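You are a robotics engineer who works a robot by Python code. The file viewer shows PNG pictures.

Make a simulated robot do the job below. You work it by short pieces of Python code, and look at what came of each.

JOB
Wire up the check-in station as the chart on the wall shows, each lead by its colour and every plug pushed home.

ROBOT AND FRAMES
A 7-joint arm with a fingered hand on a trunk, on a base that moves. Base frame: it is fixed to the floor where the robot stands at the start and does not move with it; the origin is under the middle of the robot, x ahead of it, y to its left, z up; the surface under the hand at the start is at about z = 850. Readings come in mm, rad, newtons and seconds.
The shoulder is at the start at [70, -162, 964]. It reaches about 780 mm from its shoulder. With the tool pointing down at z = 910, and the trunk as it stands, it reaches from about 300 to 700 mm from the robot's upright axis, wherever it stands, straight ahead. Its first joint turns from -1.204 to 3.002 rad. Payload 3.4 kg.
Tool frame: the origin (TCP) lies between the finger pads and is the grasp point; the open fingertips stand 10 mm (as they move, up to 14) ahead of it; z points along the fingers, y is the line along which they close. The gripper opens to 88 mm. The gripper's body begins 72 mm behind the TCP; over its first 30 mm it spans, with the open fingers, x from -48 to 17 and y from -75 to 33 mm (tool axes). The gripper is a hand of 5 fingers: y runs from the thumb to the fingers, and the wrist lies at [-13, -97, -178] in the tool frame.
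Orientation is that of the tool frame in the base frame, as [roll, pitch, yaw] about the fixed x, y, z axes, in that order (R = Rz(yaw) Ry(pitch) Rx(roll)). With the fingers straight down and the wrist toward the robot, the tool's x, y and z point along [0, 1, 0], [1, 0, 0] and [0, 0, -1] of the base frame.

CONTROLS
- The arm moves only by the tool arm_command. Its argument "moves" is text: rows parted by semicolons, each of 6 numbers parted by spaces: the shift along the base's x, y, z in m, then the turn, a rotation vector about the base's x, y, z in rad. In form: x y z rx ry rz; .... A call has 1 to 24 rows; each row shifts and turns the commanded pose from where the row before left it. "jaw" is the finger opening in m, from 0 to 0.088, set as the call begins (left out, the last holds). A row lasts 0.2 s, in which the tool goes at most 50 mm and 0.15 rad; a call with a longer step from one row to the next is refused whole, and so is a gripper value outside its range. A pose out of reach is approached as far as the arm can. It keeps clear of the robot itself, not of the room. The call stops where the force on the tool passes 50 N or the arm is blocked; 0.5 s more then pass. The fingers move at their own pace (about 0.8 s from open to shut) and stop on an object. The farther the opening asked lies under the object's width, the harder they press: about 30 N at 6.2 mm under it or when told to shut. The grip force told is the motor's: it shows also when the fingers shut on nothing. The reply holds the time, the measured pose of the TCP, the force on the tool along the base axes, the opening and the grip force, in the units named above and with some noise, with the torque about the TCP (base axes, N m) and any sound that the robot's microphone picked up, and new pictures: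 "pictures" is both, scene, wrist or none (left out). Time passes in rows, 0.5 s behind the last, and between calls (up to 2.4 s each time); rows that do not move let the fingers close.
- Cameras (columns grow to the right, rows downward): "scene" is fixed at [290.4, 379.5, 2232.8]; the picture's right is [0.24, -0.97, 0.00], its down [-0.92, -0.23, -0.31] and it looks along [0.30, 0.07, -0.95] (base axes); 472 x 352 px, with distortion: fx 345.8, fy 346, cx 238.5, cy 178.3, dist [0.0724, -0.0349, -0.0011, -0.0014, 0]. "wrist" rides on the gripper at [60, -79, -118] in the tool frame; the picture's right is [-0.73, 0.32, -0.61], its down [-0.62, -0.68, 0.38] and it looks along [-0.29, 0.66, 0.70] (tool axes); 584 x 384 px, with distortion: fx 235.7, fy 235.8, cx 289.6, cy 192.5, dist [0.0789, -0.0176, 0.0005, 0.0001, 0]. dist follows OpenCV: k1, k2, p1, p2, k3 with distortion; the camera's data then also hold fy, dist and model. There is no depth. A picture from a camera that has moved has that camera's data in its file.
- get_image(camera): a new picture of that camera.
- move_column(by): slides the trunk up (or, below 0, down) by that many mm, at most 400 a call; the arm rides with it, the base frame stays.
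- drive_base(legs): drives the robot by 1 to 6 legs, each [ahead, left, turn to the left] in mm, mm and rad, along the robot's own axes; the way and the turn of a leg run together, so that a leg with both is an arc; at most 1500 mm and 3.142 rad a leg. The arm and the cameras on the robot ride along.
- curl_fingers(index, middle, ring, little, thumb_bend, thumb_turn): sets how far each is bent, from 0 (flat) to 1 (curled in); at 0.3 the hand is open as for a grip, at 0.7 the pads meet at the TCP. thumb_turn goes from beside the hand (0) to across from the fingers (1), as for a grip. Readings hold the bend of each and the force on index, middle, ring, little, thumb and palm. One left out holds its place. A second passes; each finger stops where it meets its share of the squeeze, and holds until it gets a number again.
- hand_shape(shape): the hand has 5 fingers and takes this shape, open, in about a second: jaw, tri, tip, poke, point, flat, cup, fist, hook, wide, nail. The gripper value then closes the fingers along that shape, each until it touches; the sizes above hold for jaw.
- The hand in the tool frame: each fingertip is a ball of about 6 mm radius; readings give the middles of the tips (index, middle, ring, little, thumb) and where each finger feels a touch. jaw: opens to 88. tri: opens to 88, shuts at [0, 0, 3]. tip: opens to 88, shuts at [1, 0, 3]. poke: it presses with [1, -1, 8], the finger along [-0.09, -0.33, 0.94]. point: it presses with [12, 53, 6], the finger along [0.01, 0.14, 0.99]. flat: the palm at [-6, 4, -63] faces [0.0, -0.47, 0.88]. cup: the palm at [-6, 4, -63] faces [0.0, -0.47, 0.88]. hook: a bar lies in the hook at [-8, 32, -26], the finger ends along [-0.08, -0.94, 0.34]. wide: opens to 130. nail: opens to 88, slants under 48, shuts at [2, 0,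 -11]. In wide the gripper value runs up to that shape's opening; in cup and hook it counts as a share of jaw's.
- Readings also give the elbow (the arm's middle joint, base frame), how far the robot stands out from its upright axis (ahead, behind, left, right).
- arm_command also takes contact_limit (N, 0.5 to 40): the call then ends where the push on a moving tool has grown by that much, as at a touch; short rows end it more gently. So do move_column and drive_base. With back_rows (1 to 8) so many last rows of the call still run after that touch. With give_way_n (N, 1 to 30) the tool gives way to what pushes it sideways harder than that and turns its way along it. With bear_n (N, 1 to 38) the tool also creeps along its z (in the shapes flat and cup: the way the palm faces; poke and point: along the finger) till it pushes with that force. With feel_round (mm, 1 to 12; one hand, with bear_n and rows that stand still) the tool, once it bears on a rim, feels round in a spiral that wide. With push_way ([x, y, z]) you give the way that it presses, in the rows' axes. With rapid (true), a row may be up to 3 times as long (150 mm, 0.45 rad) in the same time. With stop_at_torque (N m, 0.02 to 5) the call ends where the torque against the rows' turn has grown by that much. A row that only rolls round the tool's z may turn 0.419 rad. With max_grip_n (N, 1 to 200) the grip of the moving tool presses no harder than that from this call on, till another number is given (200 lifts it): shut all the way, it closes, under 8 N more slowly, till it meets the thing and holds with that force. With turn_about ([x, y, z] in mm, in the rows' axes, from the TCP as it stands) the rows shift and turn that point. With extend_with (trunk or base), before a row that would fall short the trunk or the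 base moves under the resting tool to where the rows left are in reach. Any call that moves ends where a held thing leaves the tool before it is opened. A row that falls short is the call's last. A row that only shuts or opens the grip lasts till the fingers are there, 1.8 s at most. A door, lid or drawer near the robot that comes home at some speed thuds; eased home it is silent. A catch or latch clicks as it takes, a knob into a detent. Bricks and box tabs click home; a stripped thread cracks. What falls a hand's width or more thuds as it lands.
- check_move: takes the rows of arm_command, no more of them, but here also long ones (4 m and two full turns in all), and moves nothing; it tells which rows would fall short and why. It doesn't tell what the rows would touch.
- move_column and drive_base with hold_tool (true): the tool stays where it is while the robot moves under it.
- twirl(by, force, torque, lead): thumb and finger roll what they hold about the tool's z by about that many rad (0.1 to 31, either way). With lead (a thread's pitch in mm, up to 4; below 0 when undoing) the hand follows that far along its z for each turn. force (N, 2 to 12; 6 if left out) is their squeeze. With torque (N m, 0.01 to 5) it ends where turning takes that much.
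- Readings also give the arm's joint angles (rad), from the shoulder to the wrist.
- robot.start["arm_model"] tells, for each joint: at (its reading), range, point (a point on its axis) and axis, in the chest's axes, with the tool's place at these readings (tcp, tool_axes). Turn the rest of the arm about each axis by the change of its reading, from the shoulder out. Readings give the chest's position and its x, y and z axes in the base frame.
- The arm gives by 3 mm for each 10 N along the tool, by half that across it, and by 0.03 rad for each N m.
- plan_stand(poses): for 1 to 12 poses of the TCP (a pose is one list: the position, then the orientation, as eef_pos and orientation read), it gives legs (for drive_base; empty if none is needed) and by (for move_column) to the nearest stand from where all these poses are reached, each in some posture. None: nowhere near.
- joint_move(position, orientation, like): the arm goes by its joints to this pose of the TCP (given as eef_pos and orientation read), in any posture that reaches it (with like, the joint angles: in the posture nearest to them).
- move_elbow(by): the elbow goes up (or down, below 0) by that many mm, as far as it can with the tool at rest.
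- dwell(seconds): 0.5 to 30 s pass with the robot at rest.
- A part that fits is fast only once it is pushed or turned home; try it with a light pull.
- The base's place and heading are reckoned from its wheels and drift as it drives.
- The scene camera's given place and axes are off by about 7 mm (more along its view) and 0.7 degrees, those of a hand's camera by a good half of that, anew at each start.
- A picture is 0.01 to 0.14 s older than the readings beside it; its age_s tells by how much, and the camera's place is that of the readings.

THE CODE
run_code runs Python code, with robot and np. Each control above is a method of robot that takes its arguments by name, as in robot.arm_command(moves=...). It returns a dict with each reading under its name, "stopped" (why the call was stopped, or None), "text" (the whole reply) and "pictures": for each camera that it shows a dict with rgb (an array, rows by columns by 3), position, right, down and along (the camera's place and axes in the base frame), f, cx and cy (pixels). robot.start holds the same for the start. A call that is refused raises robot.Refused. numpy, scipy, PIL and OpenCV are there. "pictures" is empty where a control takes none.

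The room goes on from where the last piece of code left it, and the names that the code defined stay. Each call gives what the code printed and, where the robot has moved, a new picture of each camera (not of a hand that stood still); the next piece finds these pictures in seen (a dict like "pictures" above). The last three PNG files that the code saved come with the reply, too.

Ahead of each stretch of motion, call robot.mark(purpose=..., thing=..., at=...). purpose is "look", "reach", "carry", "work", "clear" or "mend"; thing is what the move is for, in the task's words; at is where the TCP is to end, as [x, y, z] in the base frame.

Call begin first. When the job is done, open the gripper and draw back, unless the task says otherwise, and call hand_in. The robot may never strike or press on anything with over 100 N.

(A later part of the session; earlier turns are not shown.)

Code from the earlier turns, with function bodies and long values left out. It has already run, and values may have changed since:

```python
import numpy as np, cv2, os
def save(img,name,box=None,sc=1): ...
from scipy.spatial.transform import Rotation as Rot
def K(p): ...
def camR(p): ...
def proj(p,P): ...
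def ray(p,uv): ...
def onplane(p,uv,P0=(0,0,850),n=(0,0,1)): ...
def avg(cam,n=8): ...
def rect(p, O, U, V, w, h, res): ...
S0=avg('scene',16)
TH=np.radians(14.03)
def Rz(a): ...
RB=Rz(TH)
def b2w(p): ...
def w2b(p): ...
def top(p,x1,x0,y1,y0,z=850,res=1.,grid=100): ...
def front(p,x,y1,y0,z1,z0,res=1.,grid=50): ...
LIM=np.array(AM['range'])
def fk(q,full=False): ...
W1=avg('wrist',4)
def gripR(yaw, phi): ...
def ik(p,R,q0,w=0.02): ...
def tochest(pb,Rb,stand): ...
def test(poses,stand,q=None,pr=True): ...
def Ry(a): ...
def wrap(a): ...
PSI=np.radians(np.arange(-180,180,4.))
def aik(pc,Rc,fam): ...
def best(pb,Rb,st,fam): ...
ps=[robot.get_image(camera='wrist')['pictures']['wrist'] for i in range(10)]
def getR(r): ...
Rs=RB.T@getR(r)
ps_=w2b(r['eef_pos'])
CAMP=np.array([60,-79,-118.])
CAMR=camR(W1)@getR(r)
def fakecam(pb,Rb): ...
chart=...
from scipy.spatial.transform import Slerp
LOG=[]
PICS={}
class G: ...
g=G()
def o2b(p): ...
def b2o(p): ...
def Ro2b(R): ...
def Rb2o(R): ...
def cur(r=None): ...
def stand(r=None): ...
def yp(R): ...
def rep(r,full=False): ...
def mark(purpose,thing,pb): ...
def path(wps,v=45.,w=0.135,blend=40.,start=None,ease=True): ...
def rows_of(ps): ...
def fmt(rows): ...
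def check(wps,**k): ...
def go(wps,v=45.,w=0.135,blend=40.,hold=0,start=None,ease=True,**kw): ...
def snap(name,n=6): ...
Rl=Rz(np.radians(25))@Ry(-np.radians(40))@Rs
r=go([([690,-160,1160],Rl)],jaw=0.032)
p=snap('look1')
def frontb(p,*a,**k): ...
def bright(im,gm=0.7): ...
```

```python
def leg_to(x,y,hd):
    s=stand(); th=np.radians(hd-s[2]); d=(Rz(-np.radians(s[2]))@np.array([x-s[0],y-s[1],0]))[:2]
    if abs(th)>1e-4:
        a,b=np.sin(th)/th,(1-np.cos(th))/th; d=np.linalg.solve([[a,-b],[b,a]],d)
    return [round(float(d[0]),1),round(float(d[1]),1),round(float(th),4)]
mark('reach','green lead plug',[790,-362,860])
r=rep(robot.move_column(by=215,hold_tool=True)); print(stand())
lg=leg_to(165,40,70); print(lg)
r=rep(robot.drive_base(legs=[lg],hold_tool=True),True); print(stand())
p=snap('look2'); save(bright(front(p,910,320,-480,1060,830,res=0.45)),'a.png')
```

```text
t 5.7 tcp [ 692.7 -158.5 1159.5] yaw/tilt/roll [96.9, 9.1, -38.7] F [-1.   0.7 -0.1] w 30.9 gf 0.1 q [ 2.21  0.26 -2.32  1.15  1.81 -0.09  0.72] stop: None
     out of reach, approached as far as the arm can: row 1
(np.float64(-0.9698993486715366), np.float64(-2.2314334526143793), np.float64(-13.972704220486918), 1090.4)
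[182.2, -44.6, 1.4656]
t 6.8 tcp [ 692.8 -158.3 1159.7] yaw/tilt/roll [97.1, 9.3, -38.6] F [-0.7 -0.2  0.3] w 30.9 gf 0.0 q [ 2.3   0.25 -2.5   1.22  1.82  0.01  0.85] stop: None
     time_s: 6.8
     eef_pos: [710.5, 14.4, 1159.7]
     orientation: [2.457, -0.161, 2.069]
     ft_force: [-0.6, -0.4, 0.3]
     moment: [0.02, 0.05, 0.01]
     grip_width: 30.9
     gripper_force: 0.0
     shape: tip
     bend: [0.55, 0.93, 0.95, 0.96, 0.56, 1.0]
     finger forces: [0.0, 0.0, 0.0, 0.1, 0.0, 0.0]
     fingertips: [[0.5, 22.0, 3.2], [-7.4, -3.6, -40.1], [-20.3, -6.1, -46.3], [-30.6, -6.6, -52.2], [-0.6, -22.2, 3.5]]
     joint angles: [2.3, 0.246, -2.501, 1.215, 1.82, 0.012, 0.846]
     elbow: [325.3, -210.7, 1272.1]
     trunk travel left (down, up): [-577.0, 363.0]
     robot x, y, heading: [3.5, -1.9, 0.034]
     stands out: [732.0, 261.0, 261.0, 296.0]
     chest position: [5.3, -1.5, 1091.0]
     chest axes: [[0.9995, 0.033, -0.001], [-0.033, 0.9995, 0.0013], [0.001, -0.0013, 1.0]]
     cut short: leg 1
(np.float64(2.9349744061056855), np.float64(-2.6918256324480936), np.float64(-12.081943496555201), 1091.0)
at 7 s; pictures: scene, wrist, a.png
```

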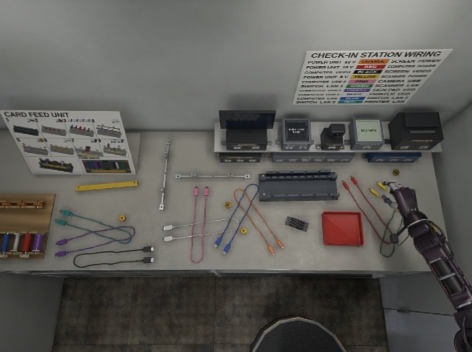

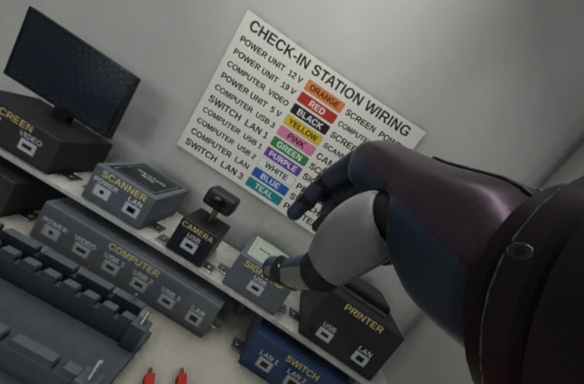

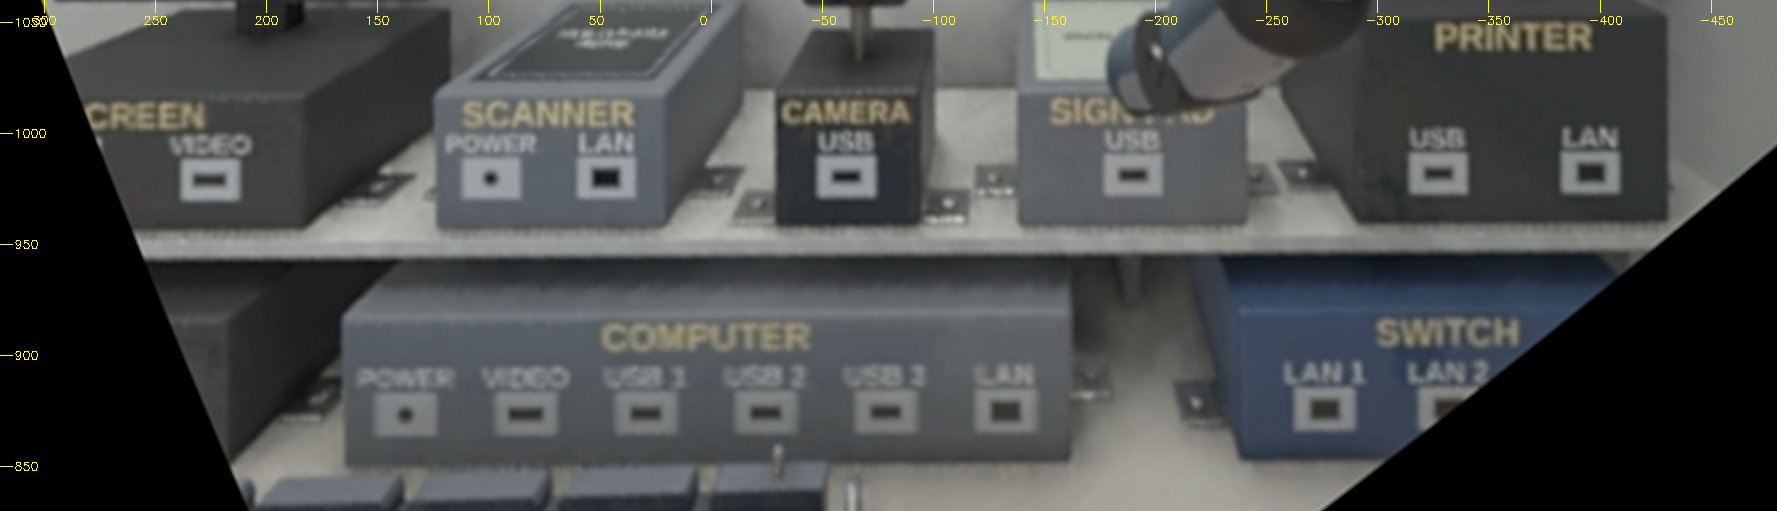

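```python
pb,Rb=cur()
for st in[stand(),(40,10,7,1091),(80,20,28,1091),(120,30,49,1091),(165,40,70,1091),(165,40,70,1190)]:
    print(np.round(st))
    q,m,el=aik(*tochest(pb,Rb,st),-1)
    for i in range(0,90,3):
        if m[i]>-0.1: print('   ',round(np.degrees(PSI[i])),round(m[i],2),q[i].round(2),(Rz(np.radians(st[2]))@el[i]+[st[0],st[1],st[3]]).round())
```

```text
[   3.   -3.  -12. 1091.]
    -144 0.05 [ 2.29  0.24 -2.52  1.2  -1.86 -0.03 -1.74] [ 263. -280. 1275.]
    -132 0.25 [ 2.22  0.32 -2.32  1.2   1.61 -0.1   0.91] [ 266. -302. 1257.]
    -120 0.46 [ 2.13  0.38 -2.11  1.2   1.47 -0.22  0.88] [ 271. -319. 1235.]
    -108 0.68 [ 2.02  0.43 -1.89  1.2   1.37 -0.35  0.81] [ 277. -332. 1210.]
    -96 0.85 [ 1.9   0.45 -1.66  1.2   1.27 -0.47  0.73] [ 284. -338. 1183.]
    -84 0.82 [ 1.78  0.45 -1.42  1.2   1.18 -0.59  0.65] [ 292. -339. 1156.]
    -72 0.71 [ 1.67  0.42 -1.2   1.2   1.08 -0.71  0.56] [ 300. -334. 1130.]
    -60 0.6 [ 1.56  0.37 -0.98  1.2   0.98 -0.82  0.46] [ 309. -324. 1105.]
    -48 0.5 [ 1.47  0.3  -0.77  1.2   0.88 -0.92  0.36] [ 317. -308. 1083.]
    -36 0.4 [ 1.4   0.21 -0.57  1.2   0.77 -1.01  0.26] [ 325. -287. 1064.]
    -24 0.32 [ 1.35  0.12 -0.39  1.2   0.66 -1.09  0.15] [ 331. -263. 1051.]
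    -12 0.25 [ 1.32  0.01 -0.2   1.2   0.54 -1.17  0.03] [ 337. -237. 1042.]
    0 0.19 [ 1.31 -0.09 -0.03  1.2   0.42 -1.22 -0.09] [ 341. -209. 1040.]
    12 0.14 [ 1.32 -0.2   0.16  1.2   0.29 -1.27 -0.21] [ 343. -181. 1042.]
    24 0.09 [ 1.34 -0.31  0.34  1.2   0.16 -1.3  -0.34] [ 344. -154. 1051.]
    36 -0.0 [ 1.39 -0.41  0.54  1.2   0.03 -1.31 -0.47] [ 343. -129. 1064.]
    48 -0.09 [ 1.47 -0.49  0.75  1.2  -0.1  -1.31 -0.6 ] [ 340. -107. 1083.]
    132 -0.07 [ 2.27 -0.47  2.45  1.2  -0.94 -0.86 -1.42] [ 289. -102. 1257.]
    144 -0.09 [ 2.34 -0.38  2.66  1.2  -1.04 -0.76 -1.52] [ 281. -122. 1275.]
[  40   10    7 1091]
    -144 -0.1 [-0.41  2.56  0.14  1.69 -0.52 -0.18 -3.1 ] [ 277. -290. 1319.]
    -132 0.14 [-0.45  2.42  0.32  1.69  0.34 -0.17  2.19] [ 279. -321. 1294.]
    -120 0.28 [-0.53  2.29  0.53  1.69  0.86 -0.27  1.53] [ 285. -347. 1263.]
    -108 0.39 [-0.67  2.18  0.79  1.69  1.02 -0.4   1.23] [ 293. -365. 1229.]
    -96 0.56 [ 2.24  1.05 -2.01  1.69  1.06 -0.55  1.04] [ 304. -376. 1192.]
    -84 0.72 [ 1.95  1.08 -1.6   1.69  1.05 -0.69  0.9 ] [ 317. -379. 1154.]
    -72 0.58 [ 1.66  1.06 -1.19  1.69  1.01 -0.84  0.77] [ 332. -374. 1117.]
    -60 0.44 [ 1.43  0.98 -0.84  1.69  0.96 -0.98  0.65] [ 347. -361. 1083.]
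    -48 0.3 [ 1.27  0.87 -0.56  1.69  0.89 -1.11  0.54] [ 363. -340. 1052.]
    -36 0.18 [ 1.18  0.74 -0.34  1.69  0.81 -1.24  0.42] [ 378. -313. 1027.]
    -24 0.06 [ 1.13  0.6  -0.16  1.69  0.72 -1.35  0.29] [ 393. -281. 1008.]
    -12 -0.04 [ 1.12  0.46 -0.    1.69  0.62 -1.46  0.16] [ 405. -245.  996.]
    96 -0.06 [ 1.92 -0.44  1.56  1.69 -0.59 -1.48 -1.26] [ 388.   -4. 1192.]
    108 -0.02 [ 2.08 -0.42  1.77  1.69 -0.7  -1.38 -1.39] [ 373.  -10. 1229.]
    120 0.02 [ 2.23 -0.38  1.98  1.69 -0.79 -1.26 -1.52] [ 358.  -23. 1263.]
    132 0.09 [ 2.36 -0.31  2.18  1.69 -0.87 -1.14 -1.64] [ 342.  -43. 1294.]
    144 0.19 [ 2.47 -0.21  2.36  1.69 -0.94 -1.01 -1.76] [ 327.  -70. 1319.]
    156 0.04 [ 2.57 -0.1   2.53  1.69 -1.   -0.87 -1.87] [ 312. -103. 1338.]
[  80   20   28 1091]
    -180 -0.0 [ 2.97  0.22  2.24  1.99 -1.15 -0.79 -2.17] [ 320. -137. 1380.]
    -144 -0.0 [ 0.19  2.57 -0.64  1.99 -0.96 -0.28 -2.71] [ 280. -262. 1341.]
    -132 0.11 [ 0.31  2.44 -0.58  1.99 -0.39 -0.16  2.89] [ 277. -298. 1313.]
    -120 0.27 [ 0.43  2.3  -0.53  1.99  0.64 -0.19  1.75] [ 279. -329. 1278.]
    -108 0.41 [ 0.56  2.16 -0.5   1.99  1.03 -0.33  1.25] [ 286. -353. 1240.]
    -96 0.52 [ 0.71  2.01 -0.5   1.99  1.14 -0.5   1.04] [ 298. -369. 1198.]
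    -84 0.52 [ 0.94  1.87 -0.59  1.99  1.16 -0.67  0.9 ] [ 314. -377. 1156.]
    -72 0.52 [ 1.4   1.75 -0.9   1.99  1.15 -0.84  0.79] [ 335. -375. 1114.]
    -60 0.41 [-0.71  1.43  1.36  1.99  1.11 -1.01  0.69] [ 357. -365. 1076.]
    -48 0.24 [ 0.07  1.34  0.72  1.99  1.06 -1.17  0.59] [ 382. -347. 1041.]
    -36 0.08 [ 0.4   1.21  0.54  1.99  1.   -1.33  0.49] [ 408. -321. 1013.]
    -24 -0.07 [ 0.59  1.07  0.5   1.99  0.92 -1.49  0.38] [ 433. -289.  992.]
    132 -0.03 [ 2.38 -0.04  1.74  1.99 -0.95 -1.44 -1.77] [ 4.150e+02 -1.000e+00  1.313e+03]
    144 0.13 [ 2.54 -0.01  1.88  1.99 -1.02 -1.29 -1.87] [ 389.  -27. 1341.]
    156 0.28 [ 2.69  0.05  2.01  1.99 -1.08 -1.12 -1.97] [ 364.  -59. 1362.]
    168 0.13 [ 2.83  0.13  2.13  1.99 -1.12 -0.96 -2.07] [ 341.  -97. 1375.]
[ 120   30   49 1091]
    -96 -0.05 [ 1.18  2.61 -1.07  2.08  1.61 -0.34  0.57] [ 271. -313. 1201.]
    -84 0.04 [ 1.35  2.53 -1.04  2.08  1.53 -0.54  0.57] [ 286. -326. 1157.]
    -72 0.12 [ 1.53  2.44 -1.02  2.08  1.47 -0.73  0.55] [ 307. -332. 1115.]
    -60 0.21 [ 1.72  2.36 -1.02  2.08  1.41 -0.92  0.51] [ 333. -330. 1075.]
    -48 0.3 [ 1.94  2.27 -1.05  2.08  1.35 -1.11  0.47] [ 364. -319. 1040.]
    -36 0.12 [-0.96  0.95  2.03  2.08  1.28 -1.29  0.41] [ 397. -302. 1011.]
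    -24 -0.06 [-0.69  1.02  1.92  2.08  1.21 -1.47  0.35] [ 432. -278.  989.]
    156 0.04 [ 2.8   0.25  1.38  2.08 -1.25 -1.38 -2.02] [ 426.  -23. 1368.]
    168 -0.01 [ 2.97  0.23  1.47  2.08 -1.32 -1.19 -2.08] [ 391.  -53. 1382.]
[ 165   40   70 1091]
    -36 -0.06 [-1.21  0.39  2.39  1.99  1.57 -1.24  0.19] [ 376. -248. 1013.]
    -24 -0.01 [-1.09  0.51  2.47  1.99  1.48 -1.43  0.18] [ 414. -234.  992.]
[ 165   40   70 1190]
    -60 -0.09 [-1.24  0.09  1.98  2.11  1.64 -0.78  0.03] [ 290. -243. 1103.]
    -48 0.06 [-1.09  0.16  2.08  2.11  1.55 -0.97  0.04] [ 317. -232. 1064.]
    -36 0.21 [-0.95  0.25  2.18  2.11  1.48 -1.16  0.03] [ 349. -217. 1032.]
    -24 0.06 [-0.81  0.35  2.26  2.11  1.41 -1.36  0.  ] [ 386. -197. 1008.]
    168 -0.06 [ 0.19  2.63 -2.36  2.11 -1.38 -1.42 -2.41] [ 475.  -73. 1440.]
at 7 s; pictures: none, as the robot has not moved
```

```python
def jac(q):
    p,R,pts,axs=fk(q,True); return p,R,np.r_[np.cross(axs,p-pts).T/1000,axs.T]
QM=LIM.mean(1);QH=np.diff(LIM,axis=1)[:,0]/2
def track(q,seq,k0=0.0,kl=0.0,sub=4):
    # seq: list of (pc,Rc)
    q=np.array(q,float);out=[];worst=0
    for pc,Rc in seq:
        for it in range(sub):
            p,R,J=jac(q); e=np.r_[(pc-p)/1000,Rot.from_matrix(Rc@R.T).as_rotvec()]
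            Jw=J*np.array([1,1,1,.3,.3,.3])[:,None]; ew=e*np.array([1,1,1,.3,.3,.3])
            Ji=Jw.T@np.linalg.inv(Jw@Jw.T+1e-5*np.eye(6))
            mg=np.minimum(q-LIM[:,0],LIM[:,1]-q)
            z=-k0*(q-QM)/QH**2-kl*np.sign(q-QM)*np.clip(0.35-mg,0,None)
            dq=Ji@ew+(np.eye(7)-Ji@Jw)@z
            dq*=min(1,0.3/np.abs(dq).max()); q=np.clip(q+dq,LIM[:,0],LIM[:,1])
        p,R=fk(q); worst=max(worst,np.linalg.norm(pc-p),300*Rot.from_matrix(Rc@R.T).magnitude()); out.append(q.copy())
    return np.array(out),worst
st0=(-1,-2,-14,963.7)
seq=[tochest(p,R.as_matrix(),st0) for p,R in path([([690,-160,1160],Rl)],v=15,w=.045,start=(ps_,Rs))]
for k0 in(0,0.01,0.03):
    o,w=track([2.473,0.113,-2.11,0.792,2.115,-1.412,0.564],seq,k0); print(k0,o[-1].round(2),w)
    seq2=[tochest(pb,Rb,(-1,-2,-14,z)) for z in np.linspace(964,1090,15)]
    o,w=track([2.13,0.17,-1.76,0.64,2.03,-0.63,0.11],seq2,k0); print('   ',o[-1].round(2),w)
print(LOG[0]['joint angles'],LOG[1]['joint angles'])
c=robot.plan_stand(poses=[list(b2o([890,-275,875]))+list(Rot.from_matrix(Rb2o(gripR(0,35))).as_euler('xyz')),list(b2o([790,-362,860]))+list(Rot.from_matrix(Rb2o(gripR(-25,35))).as_euler('xyz'))]); print(c)
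```

```text
0 [ 2.14  0.17 -1.81  0.63  2.1  -0.62  0.08] 1.1102951779713844e-07
    [ 2.14  0.3  -2.18  1.12  1.72 -0.17  0.7 ] 3.7714914340411106e-06
0.01 [ 2.1   0.17 -1.65  0.63  1.93 -0.67  0.12] 0.0011064202662638798
    [ 2.05  0.35 -1.97  1.12  1.53 -0.28  0.73] 0.0014330357076445671
0.03 [ 2.03  0.17 -1.39  0.63  1.66 -0.75  0.15] 1.5716856185597599
    [ 1.89  0.38 -1.65  1.12  1.34 -0.46  0.66] 0.006413035527436289
[2.133, 0.168, -1.756, 0.637, 2.03, -0.632, 0.112] [2.206, 0.262, -2.318, 1.148, 1.808, -0.091, 0.723]
{'stopped': None, 'text': 'legs: [[225.0, -150.0, 0.0], [0.0, 0.0, 1.047]]\nby: 0.0', 'legs': [[225.0, -150.0, 0.0], [0.0, 0.0, 1.047]], 'by': 0.0, 'pictures': {}}
at 7 s; pictures: scene, wrist
```

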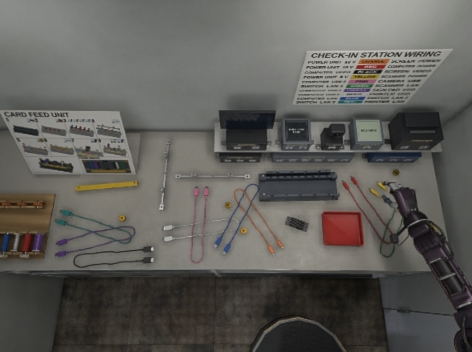

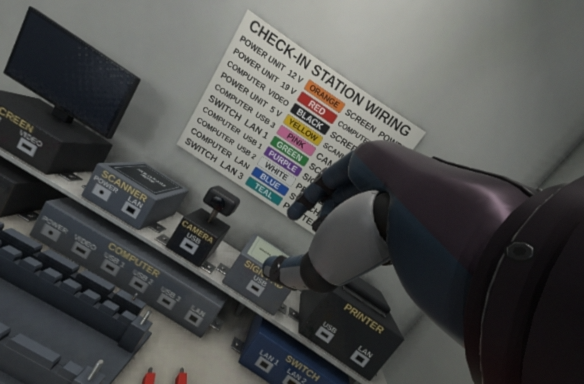

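```python
def good(pb,Rb,st,fam=-1,mm=0.15):
    o=aik(*tochest(pb,Rb,st),fam)
    if o is None: return None
    q,m,el=o; sc=np.minimum(m,np.minimum((np.pi/2-q[:,1]),np.abs(q[:,5])+0.1))
    i=sc.argmax(); ok=np.degrees(PSI[(sc>mm)]).round()
    return sc[i],q[i],(Rz(np.radians(st[2]))@el[i]+[st[0],st[1],st[3]]).round(),round(np.degrees(PSI[i])),len(ok)*4
for st in[(175,40,45,1150),(175,40,45,1230),(175,40,60,1230),(175,-50,45,1200),(175,-50,60,1250)]:
    print(st)
    for nm,pb_,R_ in[('green',[790,-362,860],gripR(-25,35)),('LAN1',[885,-275,875],gripR(0,35)),('cLAN',[885,-133,875],gripR(0,35)),('USB1',[885,30,875],gripR(0,35)),('prLAN',[895,-395,975],gripR(0,35)),('red',[815,-135,860],gripR(30,35)),('hi',[700,-100,1450],gripR(0,35)),('hi90',[600,-100,1450],gripR(90,35))]:
        o=good(pb_,R_,st); print('   ',nm,None if o is None else (round(float(o[0]),2),o[1].round(2).tolist(),o[2].tolist(),o[3],o[4]))
```

```text
(175, 40, 45, 1150)
    green (0.73, [1.1, 0.51, 1.83, 1.45, -1.31, -0.66, 1.05], [620.0, 11.0, 1027.0], 76, 144)
    LAN1 (0.74, [1.15, 0.44, 1.73, 1.35, -1.04, -0.67, 0.65], [621.0, 35.0, 1038.0], 76, 172)
    cLAN (0.52, [1.4, 0.12, 1.87, 1.51, -1.47, -0.43, 0.93], [594.0, 140.0, 1090.0], 96, 108)
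    USB1 (0.29, [0.96, -0.11, 1.09, 1.36, -1.44, -1.1, 1.63], [515.0, 167.0, 982.0], 52, 80)
    prLAN (0.71, [1.45, 0.86, 1.66, 1.04, -1.27, -0.7, 0.55], [643.0, -76.0, 1126.0], 88, 188)
    red (0.5, [1.47, 0.2, 2.06, 1.93, -0.33, -0.91, -0.69], [607.0, 124.0, 1107.0], 104, 136)
    hi (0.07, [2.64, -0.21, 1.4, 1.19, -2.8, -1.34, 1.11], [415.0, 103.0, 1422.0], 116, 0)
    hi90 (-0.37, [3.14, -0.02, 1.51, 1.19, -2.26, -1.78, -0.35], [352.0, -41.0, 1460.0], -180, 0)
(175, 40, 45, 1230)
    green (0.73, [0.79, 0.47, 1.83, 1.24, -1.25, -0.68, 1.35], [582.0, -13.0, 1039.0], 60, 124)
    LAN1 (0.74, [0.82, 0.43, 1.66, 1.15, -0.94, -0.67, 0.98], [585.0, 3.0, 1044.0], 56, 244)
    cLAN (0.53, [1.13, 0.13, 1.83, 1.32, -1.43, -0.45, 1.18], [577.0, 119.0, 1095.0], 84, 120)
    USB1 (0.35, [0.8, -0.04, 1.02, 1.16, -1.37, -1.07, 1.87], [510.0, 132.0, 1025.0], 44, 92)
    prLAN (0.73, [1.06, 0.84, 1.77, 0.93, -1.06, -0.68, 0.68], [626.0, -88.0, 1136.0], 72, 264)
    red (0.51, [1.14, 0.13, 2.06, 1.74, -0.17, -0.85, -0.48], [574.0, 120.0, 1090.0], 88, 240)
    hi (0.15, [2.27, -0.25, 1.03, 1.61, -2.33, -1.25, 0.77], [459.0, 170.0, 1438.0], 92, 4)
    hi90 (-0.17, [3.13, -0.12, 1.51, 1.61, -2.29, -1.57, -0.61], [332.0, -19.0, 1540.0], -180, 0)
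(175, 40, 60, 1230)
    green (0.56, [0.38, 0.65, 2.0, 1.16, -1.01, -0.83, 1.41], [567.0, -21.0, 1013.0], 40, 128)
    LAN1 (0.67, [0.52, 0.66, 1.86, 1.11, -0.77, -0.74, 0.98], [585.0, 5.0, 1029.0], 44, 216)
    cLAN (0.76, [0.88, 0.37, 1.8, 1.36, -1.1, -0.66, 1.08], [574.0, 132.0, 1048.0], 64, 136)
    USB1 (0.55, [1.21, 0.15, 1.92, 1.31, -1.95, -0.48, 1.74], [551.0, 225.0, 1114.0], 92, 92)
    prLAN (0.53, [0.09, 1.04, 1.94, 0.77, -0.53, -0.89, 1.01], [592.0, -118.0, 1096.0], 24, 188)
    red (0.43, [0.9, 0.38, 2.11, 1.73, -0.14, -0.98, -0.3], [572.0, 132.0, 1046.0], 72, 204)
    hi (0.32, [2.43, -0.08, 0.99, 1.64, -2.5, -1.07, 0.79], [444.0, 185.0, 1475.0], 112, 28)
    hi90 (-0.26, [3.13, -0.02, 1.11, 1.52, -2.28, -1.67, -0.69], [360.0, 3.0, 1540.0], -180, 0)
(175, -50, 45, 1200)
    green (0.67, [1.1, 0.26, 1.88, 1.52, -1.46, -0.57, 1.32], [593.0, -10.0, 1059.0], 80, 100)
    LAN1 (0.63, [1.14, 0.22, 1.78, 1.38, -1.2, -0.54, 0.91], [593.0, 5.0, 1070.0], 80, 128)
    cLAN (0.41, [1.42, 0.01, 2.05, 1.36, -2.25, -0.31, 1.76], [573.0, 78.0, 1140.0], 108, 100)
    USB1 (0.27, [0.99, -0.13, 1.09, 0.97, -1.67, -1.12, 2.06], [515.0, 85.0, 1042.0], 56, 72)
    prLAN (0.75, [1.33, 0.56, 1.72, 1.3, -1.16, -0.66, 0.57], [639.0, -79.0, 1137.0], 84, 128)
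    red (0.37, [1.42, -0.03, 2.17, 1.86, -0.15, -0.67, -0.67], [563.0, 89.0, 1136.0], 108, 132)
    hi (0.03, [2.94, -0.3, 2.23, 1.39, 2.84, -1.3, 1.77], [344.0, -10.0, 1492.0], 144, 0)
    hi90 (-0.14, [3.07, -0.29, 1.64, 1.63, -2.22, -1.56, -0.4], [311.0, -54.0, 1503.0], 168, 0)
(175, -50, 60, 1250)
    green (0.62, [0.62, 0.46, 1.94, 1.35, -1.18, -0.77, 1.47], [562.0, -27.0, 1029.0], 52, 108)
    LAN1 (0.74, [0.73, 0.47, 1.83, 1.24, -0.97, -0.66, 1.06], [577.0, -7.0, 1049.0], 56, 220)
    cLAN (0.63, [1.01, 0.23, 1.83, 1.32, -1.48, -0.54, 1.42], [556.0, 93.0, 1086.0], 76, 112)
    USB1 (0.5, [1.2, 0.1, 1.92, 1.04, -2.36, -0.66, 2.24], [538.0, 144.0, 1131.0], 96, 84)
    prLAN (0.65, [0.83, 0.85, 1.92, 1.16, -0.91, -0.75, 0.68], [630.0, -85.0, 1119.0], 64, 236)
    red (0.52, [0.96, 0.14, 2.04, 1.76, -0.17, -0.79, -0.18], [528.0, 104.0, 1066.0], 76, 220)
    hi (0.19, [2.23, -0.22, 0.99, 1.71, -2.46, -1.19, 0.91], [429.0, 153.0, 1449.0], 92, 12)
    hi90 (-0.08, [3.03, -0.24, 1.28, 1.81, -2.25, -1.49, -0.62], [321.0, -26.0, 1556.0], 176, 0)
at 7 s; pictures: none, as the robot has not moved
```

```python
def stands(a,b,n=20): return [tuple(np.array(a)+(np.array(b)-np.array(a))*t) for t in np.linspace(0,1,n)]
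def marg(o): return np.minimum(o-LIM[:,0],LIM[:,1]-o).min()
s0=stand(); s1=(170,20,50,s0[3]); res=[]
for pos in[(640,-230,1000),(660,-250,1040),(620,-280,1020),(680,-200,1060)]:
  for yw in(0,20,40):
    R_=gripR(yw,35); o=aik(*tochest(pos,R_,s0),-1)
    if o is None: continue
    q,m,el=o
    for i in range(0,90,4):
        if m[i]<0.12 or q[i,1]>1.5: continue
        tr,w=track(q[i],[tochest(pos,R_,s) for s in stands(s0,s1,12)],0.002,sub=3)
        seq=[tochest(p,R.as_matrix(),s1) for p,R in path([([790,-362,860],gripR(-25,35)),([885,-275,875],gripR(0,35))],v=25,w=.08,start=(np.array(pos,float),R_))]
        t2,w2=track(tr[-1],seq,0.002,sub=3)
        res.append((min(marg(tr),marg(t2)),max(w,w2),pos,yw,round(np.degrees(PSI[i])),q[i].round(2).tolist(),tr[-1].round(2).tolist(),t2[-1].round(2).tolist()))
res.sort(key=lambda a:-a[0])
for a in res[:14]: print(round(a[0],2),round(a[1],1),*a[2:])
```

```text
0.0 228.6 (640, -230, 1000) 20 -132 [2.1, 0.3, -2.3, 1.44, 1.24, -1.01, 2.52] [1.64, 2.57, -1.3, 2.51, 0.95, -1.41, 2.14] [1.29, 1.82, -1.67, 1.45, 0.77, -1.2, 2.6]
0.0 205.6 (640, -230, 1000) 20 -116 [1.95, 0.39, -2.03, 1.44, 1.08, -1.2, 2.43] [1.58, 2.57, -1.31, 2.51, 0.95, -1.41, 2.18] [1.29, 1.82, -1.67, 1.45, 0.77, -1.2, 2.6]
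0.0 83.7 (640, -230, 1000) 40 -132 [2.14, 0.4, -2.37, 1.48, 1.25, -0.68, 2.22] [1.93, 2.57, -1.28, 2.46, 1.12, -1.41, 1.53] [1.43, 1.83, -1.76, 1.45, 0.74, -1.23, 2.57]
0.0 67.8 (640, -230, 1000) 40 -116 [1.99, 0.51, -2.08, 1.48, 1.13, -0.86, 2.11] [1.93, 2.57, -1.28, 2.46, 1.12, -1.41, 1.53] [1.43, 1.83, -1.76, 1.45, 0.74, -1.23, 2.57]
0.0 67.6 (640, -230, 1000) 40 -100 [1.8, 0.57, -1.77, 1.48, 1.01, -1.04, 2.0] [1.92, 2.57, -1.28, 2.46, 1.12, -1.41, 1.54] [1.43, 1.83, -1.76, 1.45, 0.74, -1.23, 2.57]
0.0 85.6 (640, -230, 1000) 40 -84 [1.59, 0.57, -1.44, 1.48, 0.87, -1.2, 1.86] [1.71, 2.57, -1.32, 2.47, 1.14, -1.22, 1.64] [1.43, 1.83, -1.76, 1.45, 0.74, -1.23, 2.57]
0.0 595.8 (660, -250, 1040) 0 -132 [2.06, 0.14, -2.24, 1.08, 1.4, -1.29, 2.5] [2.84, 1.97, -1.12, 2.51, 1.57, -1.41, 2.33] [1.04, 1.82, -1.51, 1.45, 0.82, -1.15, 2.66]
0.0 290.7 (660, -250, 1040) 20 -132 [2.13, 0.28, -2.3, 1.28, 1.37, -0.99, 2.31] [1.93, 2.57, -0.91, 2.51, 1.17, -1.41, 1.83] [1.28, 1.82, -1.67, 1.45, 0.77, -1.2, 2.6]
0.0 261.2 (660, -250, 1040) 20 -116 [2.0, 0.37, -2.02, 1.28, 1.19, -1.16, 2.25] [1.7, 2.57, -1.09, 2.47, 1.06, -1.41, 1.96] [1.28, 1.82, -1.67, 1.45, 0.77, -1.2, 2.6]
0.0 132.4 (660, -250, 1040) 40 -132 [2.16, 0.38, -2.36, 1.31, 1.5, -0.66, 1.93] [1.83, 2.57, -1.15, 2.29, 1.22, -1.41, 1.49] [1.42, 1.83, -1.76, 1.45, 0.74, -1.23, 2.57]
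0.0 98.6 (660, -250, 1040) 40 -116 [2.02, 0.48, -2.07, 1.31, 1.32, -0.84, 1.89] [1.83, 2.57, -1.16, 2.29, 1.22, -1.41, 1.49] [1.42, 1.83, -1.76, 1.45, 0.74, -1.23, 2.57]
0.0 45.6 (660, -250, 1040) 40 -100 [1.86, 0.53, -1.76, 1.31, 1.15, -1.01, 1.82] [1.82, 2.57, -1.16, 2.29, 1.22, -1.41, 1.49] [1.42, 1.83, -1.76, 1.45, 0.74, -1.23, 2.57]
0.0 33.2 (660, -250, 1040) 40 -84 [1.68, 0.53, -1.44, 1.31, 0.99, -1.17, 1.72] [1.82, 2.57, -1.16, 2.29, 1.22, -1.41, 1.49] [1.42, 1.83, -1.76, 1.45, 0.74, -1.23, 2.57]
0.0 482.4 (620, -280, 1020) 0 -132 [2.13, 0.29, -2.3, 1.39, 1.33, -1.27, 2.65] [2.35, 2.27, -0.45, 2.51, 1.71, -1.41, 2.09] [1.12, 1.82, -1.56, 1.45, 0.81, -1.17, 2.64]
at 7 s; pictures: none, as the robot has not moved
```

```python
def crop(p,box,sc,gm=0.7,step=10):
    im=cv2.resize(np.clip(p['rgb'][box[1]:box[3],box[0]:box[2]],0,255).astype(np.float32),None,fx=sc,fy=sc,interpolation=cv2.INTER_CUBIC)
    im=bright(im,gm).astype(np.uint8).copy()
    for u in range(-(-box[0]//step)*step,box[2],step):
        x=int((u-box[0]+.5)*sc); cv2.line(im,(x,0),(x,8),(255,255,0),1); cv2.putText(im,str(u),(x-12,20),0,0.4,(255,255,0),1)
    for v in range(-(-box[1]//step)*step,box[3],step):
        y=int((v-box[1]+.5)*sc); cv2.line(im,(0,y),(8,y),(255,255,0),1); cv2.putText(im,str(v),(10,y+4),0,0.4,(255,255,0),1)
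    return im
save(crop(PICS['look1'],(60,260,210,384),8),'a.png')
save(crop(W1,(110,50,260,170),8),'b.png')
save(crop(S0,(250,145,360,205),12),'c.png')
```

```text
at 7 s; pictures: a.png, b.png, c.png
```

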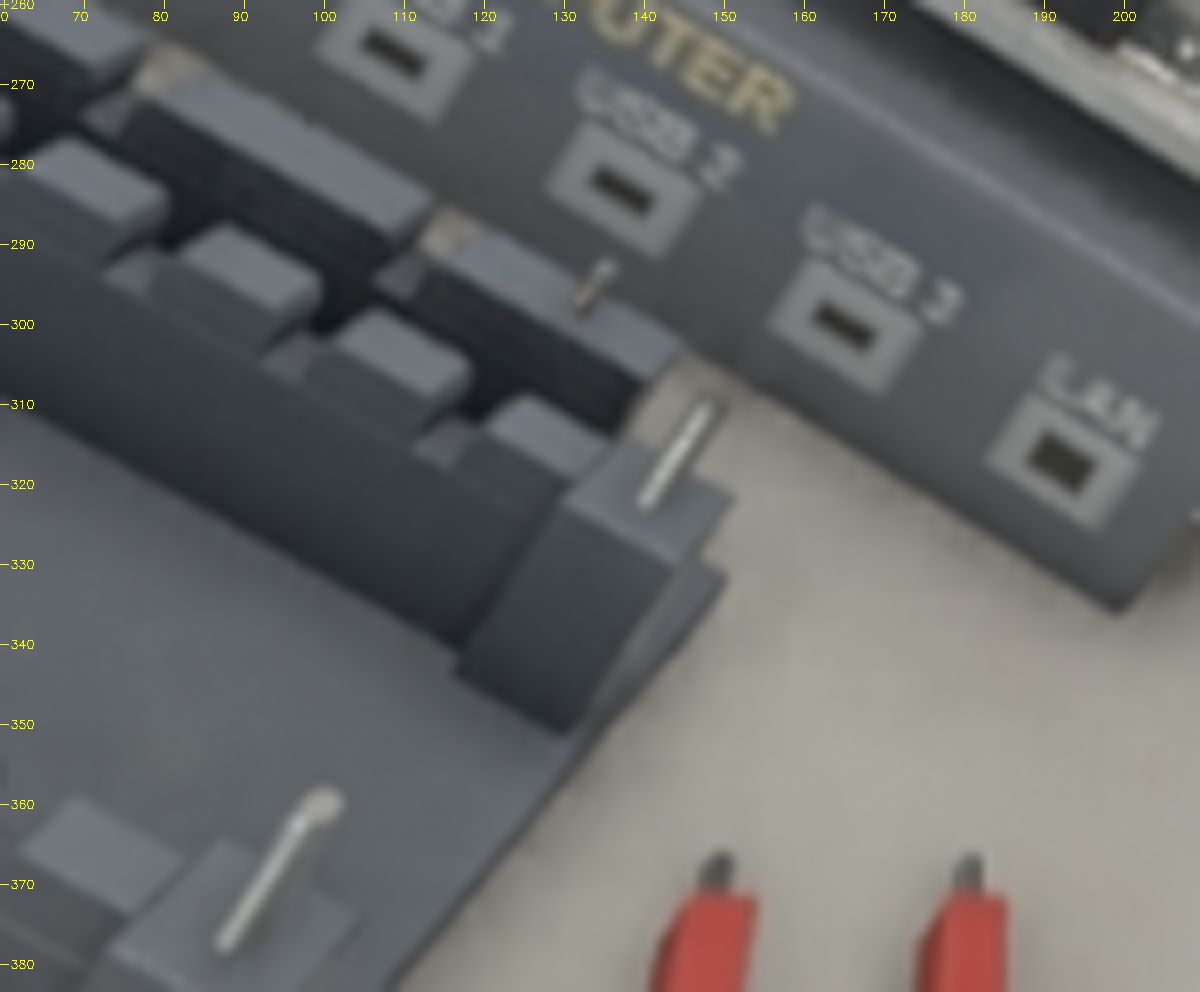

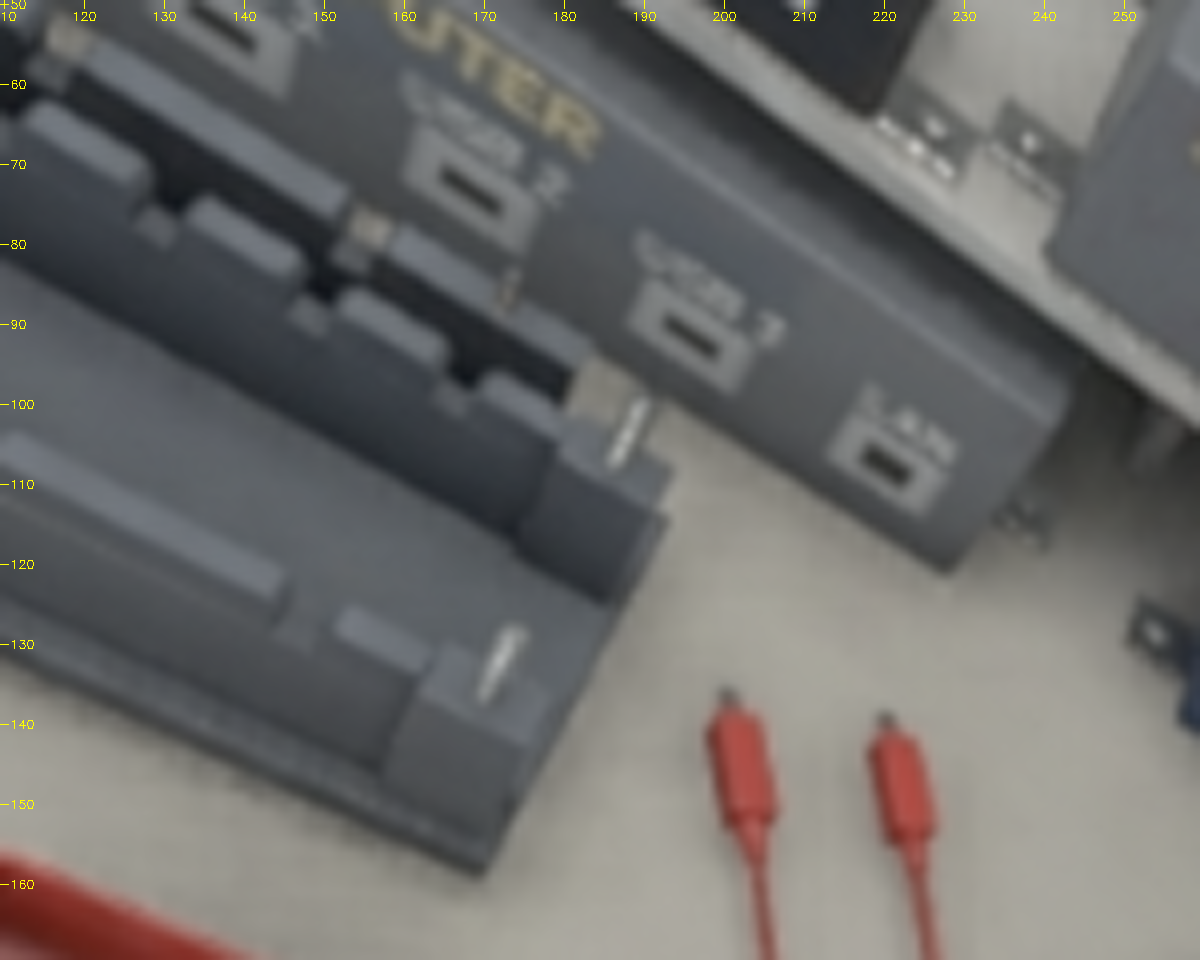

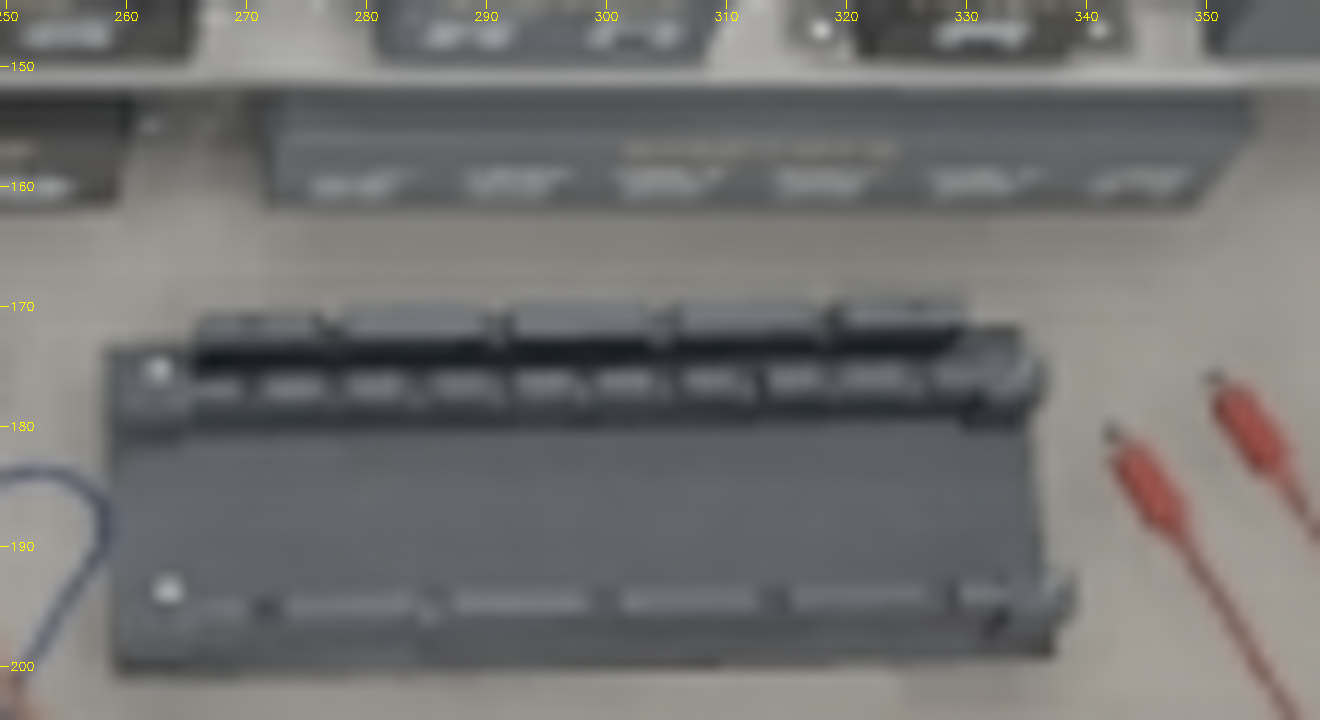

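```python
def bray(p,uv):
    # origin, direction in true bench frame
    dth=p.get('dth',0.);off=p.get('off',np.zeros(3))
    return w2b(p['position'])@Rz(dth).T+off, w2b(ray(p,uv))@Rz(dth).T
def tri(obs):
    A=np.zeros((3,3));b=np.zeros(3);L=[]
    for p,uv in obs:
        o,d=bray(p,uv);d=d[0];M=np.eye(3)-np.outer(d,d);A+=M;b+=M@o;L.append((o,M))
    x=np.linalg.solve(A,b); return x.round(1),[round(float(np.linalg.norm(M@(x-o))),1) for o,M in L]
L1=PICS['look1']
for nm,a,b in[('wall corner',(144.5,303.5),(183.5,93.5)),('post',(143.5,329.5),(190,112.5)),('pin',(148,310),(189.3,99.8)),('fpin',(99.8,360),(173.3,128.7)),('plate',(150,331.5),(192.8,113.8)),('comp corner',(199.3,336.3),(228,121.2)),('red1',(149.5,366.3),(200.5,135.7)),('red2',(180.8,366.3),(220,138.5)),('LAN',(192,317.7),(220.3,107.6)),('USB3',(165,300.5),(195.7,92)),('small pin',(135.3,292.8),(173.7,83))]:
    print(nm,*tri([(L1,a),(W1,b)]))
```

```text
wall corner [865.3 -62.9 891. ] [3.0, 3.0]
post [845.  -86.6 876.9] [2.6, 2.6]
pin [844.6 -76.9 905.7] [3.2, 3.2]
fpin [771.7 -78.6 899.7] [2.7, 2.7]
plate [878.2 -90.8 842.9] [2.6, 2.6]
comp corner [ 932.5 -162.2  828. ] [2.5, 2.5]
red1 [ 846.5 -122.6  830.9] [2.6, 2.6]
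red2 [ 881.  -162.3  816.9] [2.8, 2.8]
LAN [ 928.5 -132.1  854.7] [2.5, 2.5]
USB3 [919.9 -76.4 861.7] [3.3, 3.3]
small pin [866.3 -42.8 897.9] [2.4, 2.4]
at 7 s; pictures: none, as the robot has not moved
```

```python
def fam_table(pb,Rb,st,step=4,mm=0.05):
    for fam in(-1,1):
        o=aik(*tochest(pb,Rb,st),fam)
        if o is None: print('  out of reach');return
        q,m,el=o
        for i in range(0,90,step):
            if m[i]>mm and q[i,1]<1.57: print('   ',fam,round(np.degrees(PSI[i])),round(m[i],2),q[i].round(2),(Rz(np.radians(st[2]))@el[i]+[st[0],st[1],st[3]]).round())
def sim(wps,st=None,q=None,start=None,k0=0.003,pr=True):
    st=st or stand(); q=g.r['joint angles'] if q is None else q; start=start or cur(); mm=9;ww=0
    for p_,R_ in wps:
        seq=[tochest(p,R.as_matrix(),st) for p,R in path([(p_,R_)],v=20,w=.06,start=start,ease=False)]
        tr,w=track(q,seq,k0,kl=0.1,sub=3); q=tr[-1]; start=(np.array(p_,float),R_)
        els=np.array([fk(a,True)[2][3] for a in tr])@Rz(np.radians(st[2])).T+[st[0],st[1],st[3]]
        mm=min(mm,marg(tr));ww=max(ww,w)
        if pr: print('  ',np.round(p_),'err %.1f marg %.2f'%(w,marg(tr)),q.round(2),'elbow',els[-1].round(),'low',els[:,2].min().round())
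    return q,mm,ww
st=(175,30,45,1091)
print('frame'); fam_table([755,62,885],gripR(90,0),st)
print('green'); fam_table([790,-362,860],gripR(-25,35),st)
print('view'); fam_table([660,270,1060],Ry(-np.radians(15))@gripR(90,0),st)
```

```text
frame
    -1 -100 0.07 [ 2.19  1.42 -2.36  2.11  0.9  -1.34  1.59] [ 598. -201. 1113.]
    -1 124 0.14 [ 1.99 -0.26  2.14  2.11 -0.94 -0.72 -1.44] [ 499.  206. 1202.]
    -1 140 0.23 [ 2.17 -0.12  2.34  2.11 -0.81 -0.53 -1.73] [ 514.  165. 1250.]
    -1 156 0.06 [ 2.32  0.05  2.51  2.11 -0.48 -0.37 -2.21] [ 531.  113. 1284.]
    1 -100 0.07 [ 2.19  1.42 -2.36  2.11 -2.24  1.34 -1.55] [ 598. -201. 1113.]
    1 124 0.14 [ 1.99 -0.26  2.14  2.11  2.21  0.72  1.7 ] [ 499.  206. 1202.]
    1 140 0.23 [ 2.17 -0.12  2.34  2.11  2.33  0.53  1.41] [ 514.  165. 1250.]
    1 156 0.06 [2.32 0.05 2.51 2.11 2.66 0.37 0.93] [ 531.  113. 1284.]
green
    -1 28 0.08 [ 0.6   0.51  1.35  1.56 -0.93 -1.33  1.27] [568. -54. 884.]
    -1 44 0.26 [ 0.8   0.48  1.46  1.56 -1.07 -1.15  1.15] [591. -21. 913.]
    -1 60 0.45 [ 1.01  0.48  1.58  1.56 -1.21 -0.96  1.05] [612.   3. 951.]
    -1 76 0.65 [ 1.21  0.49  1.7   1.56 -1.34 -0.76  0.97] [629.  16. 996.]
    -1 92 0.75 [ 1.41  0.52  1.81  1.56 -1.47 -0.55  0.91] [ 640.   16. 1045.]
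    -1 108 0.65 [ 1.62  0.57  1.92  1.56 -1.65 -0.34  0.91] [ 646.    4. 1092.]
    -1 124 0.55 [ 1.82  0.64  2.02  1.56 -2.1  -0.14  1.18] [ 644.  -20. 1136.]
    -1 156 0.06 [ 2.24  0.83  2.16  1.56  1.67 -0.33 -2.94] [ 623.  -94. 1198.]
    -1 172 0.06 [ 2.48  0.93  2.19  1.56  1.48 -0.54 -2.94] [ 604. -138. 1212.]
    1 28 0.08 [ 0.6   0.51  1.35  1.56  2.21  1.33 -1.87] [568. -54. 884.]
    1 44 0.26 [ 0.8   0.48  1.46  1.56  2.07  1.15 -1.99] [591. -21. 913.]
    1 60 0.45 [ 1.01  0.48  1.58  1.56  1.94  0.96 -2.09] [612.   3. 951.]
    1 76 0.65 [ 1.21  0.49  1.7   1.56  1.81  0.76 -2.17] [629.  16. 996.]
    1 92 0.75 [ 1.41  0.52  1.81  1.56  1.67  0.55 -2.23] [ 640.   16. 1045.]
    1 108 0.65 [ 1.62  0.57  1.92  1.56  1.49  0.34 -2.23] [ 646.    4. 1092.]
    1 124 0.55 [ 1.82  0.64  2.02  1.56  1.04  0.14 -1.96] [ 644.  -20. 1136.]
    1 140 0.47 [ 2.03  0.73  2.1   1.56 -0.98  0.13 -0.11] [ 637.  -53. 1172.]
    1 156 0.41 [ 2.24  0.83  2.16  1.56 -1.47  0.33  0.2 ] [ 623.  -94. 1198.]
    1 172 0.38 [ 2.48  0.93  2.19  1.56 -1.66  0.54  0.2 ] [ 604. -138. 1212.]
view
at 7 s; pictures: none, as the robot has not moved
```

```python
st=(178,40,47,1230)
V1=([680,300,1060],gripR(35,35))
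print('view'); fam_table(*V1,st,3)
print(proj(fakecam(*V1),b2w([[905,345,872],[905,237,872],[915,320,975],[915,226,975],[848,345,860],[750,62,880]])).round())
print('frame'); fam_table([762,62,885],gripR(0,5),st,3)
o=aik(*tochest(*V1,st),-1)
for psi in(20,48,72):
    i=np.abs(np.degrees(PSI)-psi).argmin(); print(psi)
    sim([([762,62,960],gripR(0,5)),([762,62,885],gripR(0,5)),([715,62,885],gripR(0,5)),([715,62,960],gripR(0,5)),([790,-362,920],gripR(-25,35)),([790,-362,860],gripR(-25,35)),([885,-275,875],gripR(0,35)),([815,-135,860],gripR(30,35)),([885,137,875],gripR(0,35))],st,o[0][i],(np.array(V1[0],float),V1[1]))
```

```text
view
[[173. 212.]
 [235. 186.]
 [168. 152.]
 [232. 133.]
 [188. 242.]
 [364. 199.]]
frame
    -1 72 0.11 [ 1.06 -0.29  1.41  1.47 -1.7  -1.27  1.38] [ 480.  219. 1086.]
    -1 84 0.1 [ 1.2  -0.3   1.62  1.47 -1.86 -1.12  1.41] [ 488.  231. 1118.]
    -1 96 0.12 [ 1.33 -0.28  1.82  1.47 -2.03 -0.98  1.48] [ 500.  237. 1151.]
    -1 108 0.16 [ 1.46 -0.24  2.02  1.47 -2.24 -0.85  1.58] [ 514.  235. 1183.]
    -1 120 0.23 [ 1.57 -0.17  2.2   1.47 -2.49 -0.75  1.73] [ 531.  227. 1213.]
    -1 132 0.07 [ 1.67 -0.09  2.38  1.47 -2.79 -0.67  1.93] [ 549.  213. 1240.]
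    1 72 0.11 [ 1.06 -0.29  1.41  1.47  1.44  1.27 -1.76] [ 480.  219. 1086.]
    1 84 0.1 [ 1.2  -0.3   1.62  1.47  1.29  1.12 -1.73] [ 488.  231. 1118.]
    1 96 0.12 [ 1.33 -0.28  1.82  1.47  1.11  0.98 -1.67] [ 500.  237. 1151.]
    1 108 0.16 [ 1.46 -0.24  2.02  1.47  0.9   0.85 -1.56] [ 514.  235. 1183.]
    1 120 0.23 [ 1.57 -0.17  2.2   1.47  0.65  0.75 -1.41] [ 531.  227. 1213.]
    1 132 0.18 [ 1.67 -0.09  2.38  1.47  0.35  0.67 -1.21] [ 549.  213. 1240.]
20
   [762  62 960] err 104.5 marg 0.00 [ 1.12 -0.31  1.27  1.6  -1.72 -1.41  1.23] elbow [ 483.  229. 1107.] low 1017.0
   [762  62 885] err 0.0 marg 0.02 [ 1.07 -0.3   1.43  1.47 -1.71 -1.26  1.38] elbow [ 480.  221. 1089.] low 1089.0
   [715  62 885] err 21.4 marg 0.00 [ 1.08 -0.4   1.49  1.69 -1.71 -1.19  1.32] elbow [ 452.  237. 1092.] low 1091.0
   [715  62 960] err 32.7 marg 0.00 [ 1.23 -0.4   1.45  1.82 -1.82 -1.24  1.19] elbow [ 464.  250. 1134.] low 1093.0
   [ 790 -362  920] err 32.9 marg 0.00 [ 0.91  0.51  1.81  1.42 -1.2  -0.75  1.13] elbow [ 606.    5. 1068.] low 1068.0
   [ 790 -362  860] err 0.0 marg 0.66 [ 0.8   0.51  1.91  1.25 -1.25 -0.65  1.3 ] elbow [ 591.   -8. 1045.] low 1045.0
   [ 885 -275  875] err 0.0 marg 0.66 [ 0.85  0.47  1.75  1.17 -0.94 -0.63  0.89] elbow [ 595.   12. 1052.] low 1045.0
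   [ 815 -135  860] err 0.0 marg 0.43 [ 0.62  0.03  1.6   1.75 -0.18 -0.99  0.26] elbow [493.  87. 980.] low 980.0
   [885 137 875] err 0.0 marg 0.19 [ 1.12 -0.12  1.51  0.84 -2.12 -0.94  2.27] elbow [ 527.  192. 1097.] low 980.0
48
   [762  62 960] err 113.6 marg 0.00 [ 1.12 -0.31  1.27  1.6  -1.72 -1.41  1.23] elbow [ 483.  229. 1107.] low 1021.0
   [762  62 885] err 0.0 marg 0.02 [ 1.07 -0.3   1.43  1.47 -1.71 -1.26  1.38] elbow [ 480.  221. 1089.] low 1089.0
   [715  62 885] err 21.4 marg 0.00 [ 1.08 -0.4   1.49  1.69 -1.71 -1.19  1.32] elbow [ 452.  237. 1092.] low 1091.0
   [715  62 960] err 32.7 marg 0.00 [ 1.23 -0.4   1.45  1.82 -1.82 -1.24  1.19] elbow [ 464.  250. 1134.] low 1093.0
   [ 790 -362  920] err 32.9 marg 0.00 [ 0.91  0.51  1.81  1.42 -1.2  -0.75  1.13] elbow [ 606.    5. 1068.] low 1068.0
   [ 790 -362  860] err 0.0 marg 0.66 [ 0.8   0.51  1.91  1.25 -1.25 -0.65  1.3 ] elbow [ 591.   -8. 1045.] low 1045.0
   [ 885 -275  875] err 0.0 marg 0.66 [ 0.85  0.47  1.75  1.17 -0.94 -0.63  0.89] elbow [ 595.   12. 1052.] low 1045.0
   [ 815 -135  860] err 0.0 marg 0.43 [ 0.62  0.03  1.6   1.75 -0.18 -0.99  0.26] elbow [493.  87. 980.] low 980.0
   [885 137 875] err 0.0 marg 0.19 [ 1.12 -0.12  1.51  0.84 -2.12 -0.94  2.27] elbow [ 527.  192. 1097.] low 980.0
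72
   [762  62 960] err 304.1 marg 0.00 [ 1.12 -0.31  1.27  1.6  -1.72 -1.41  1.23] elbow [ 483.  229. 1107.] low 1026.0
   [762  62 885] err 0.0 marg 0.02 [ 1.07 -0.3   1.43  1.47 -1.71 -1.26  1.38] elbow [ 480.  221. 1089.] low 1089.0
   [715  62 885] err 21.4 marg 0.00 [ 1.08 -0.4   1.49  1.69 -1.71 -1.19  1.32] elbow [ 452.  237. 1092.] low 1091.0
   [715  62 960] err 32.7 marg 0.00 [ 1.23 -0.4   1.45  1.82 -1.82 -1.24  1.19] elbow [ 464.  250. 1134.] low 1093.0
   [ 790 -362  920] err 32.9 marg 0.00 [ 0.91  0.51  1.81  1.42 -1.2  -0.75  1.13] elbow [ 606.    5. 1068.] low 1068.0
   [ 790 -362  860] err 0.0 marg 0.66 [ 0.8   0.51  1.91  1.25 -1.25 -0.65  1.3 ] elbow [ 591.   -8. 1045.] low 1045.0
   [ 885 -275  875] err 0.0 marg 0.66 [ 0.85  0.47  1.75  1.17 -0.94 -0.63  0.89] elbow [ 595.   12. 1052.] low 1045.0
   [ 815 -135  860] err 0.0 marg 0.43 [ 0.62  0.03  1.6   1.75 -0.18 -0.99  0.26] elbow [493.  87. 980.] low 980.0
   [885 137 875] err 0.0 marg 0.19 [ 1.12 -0.12  1.51  0.84 -2.12 -0.94  2.27] elbow [ 527.  192. 1097.] low 980.0
at 7 s; pictures: none, as the robot has not moved
```

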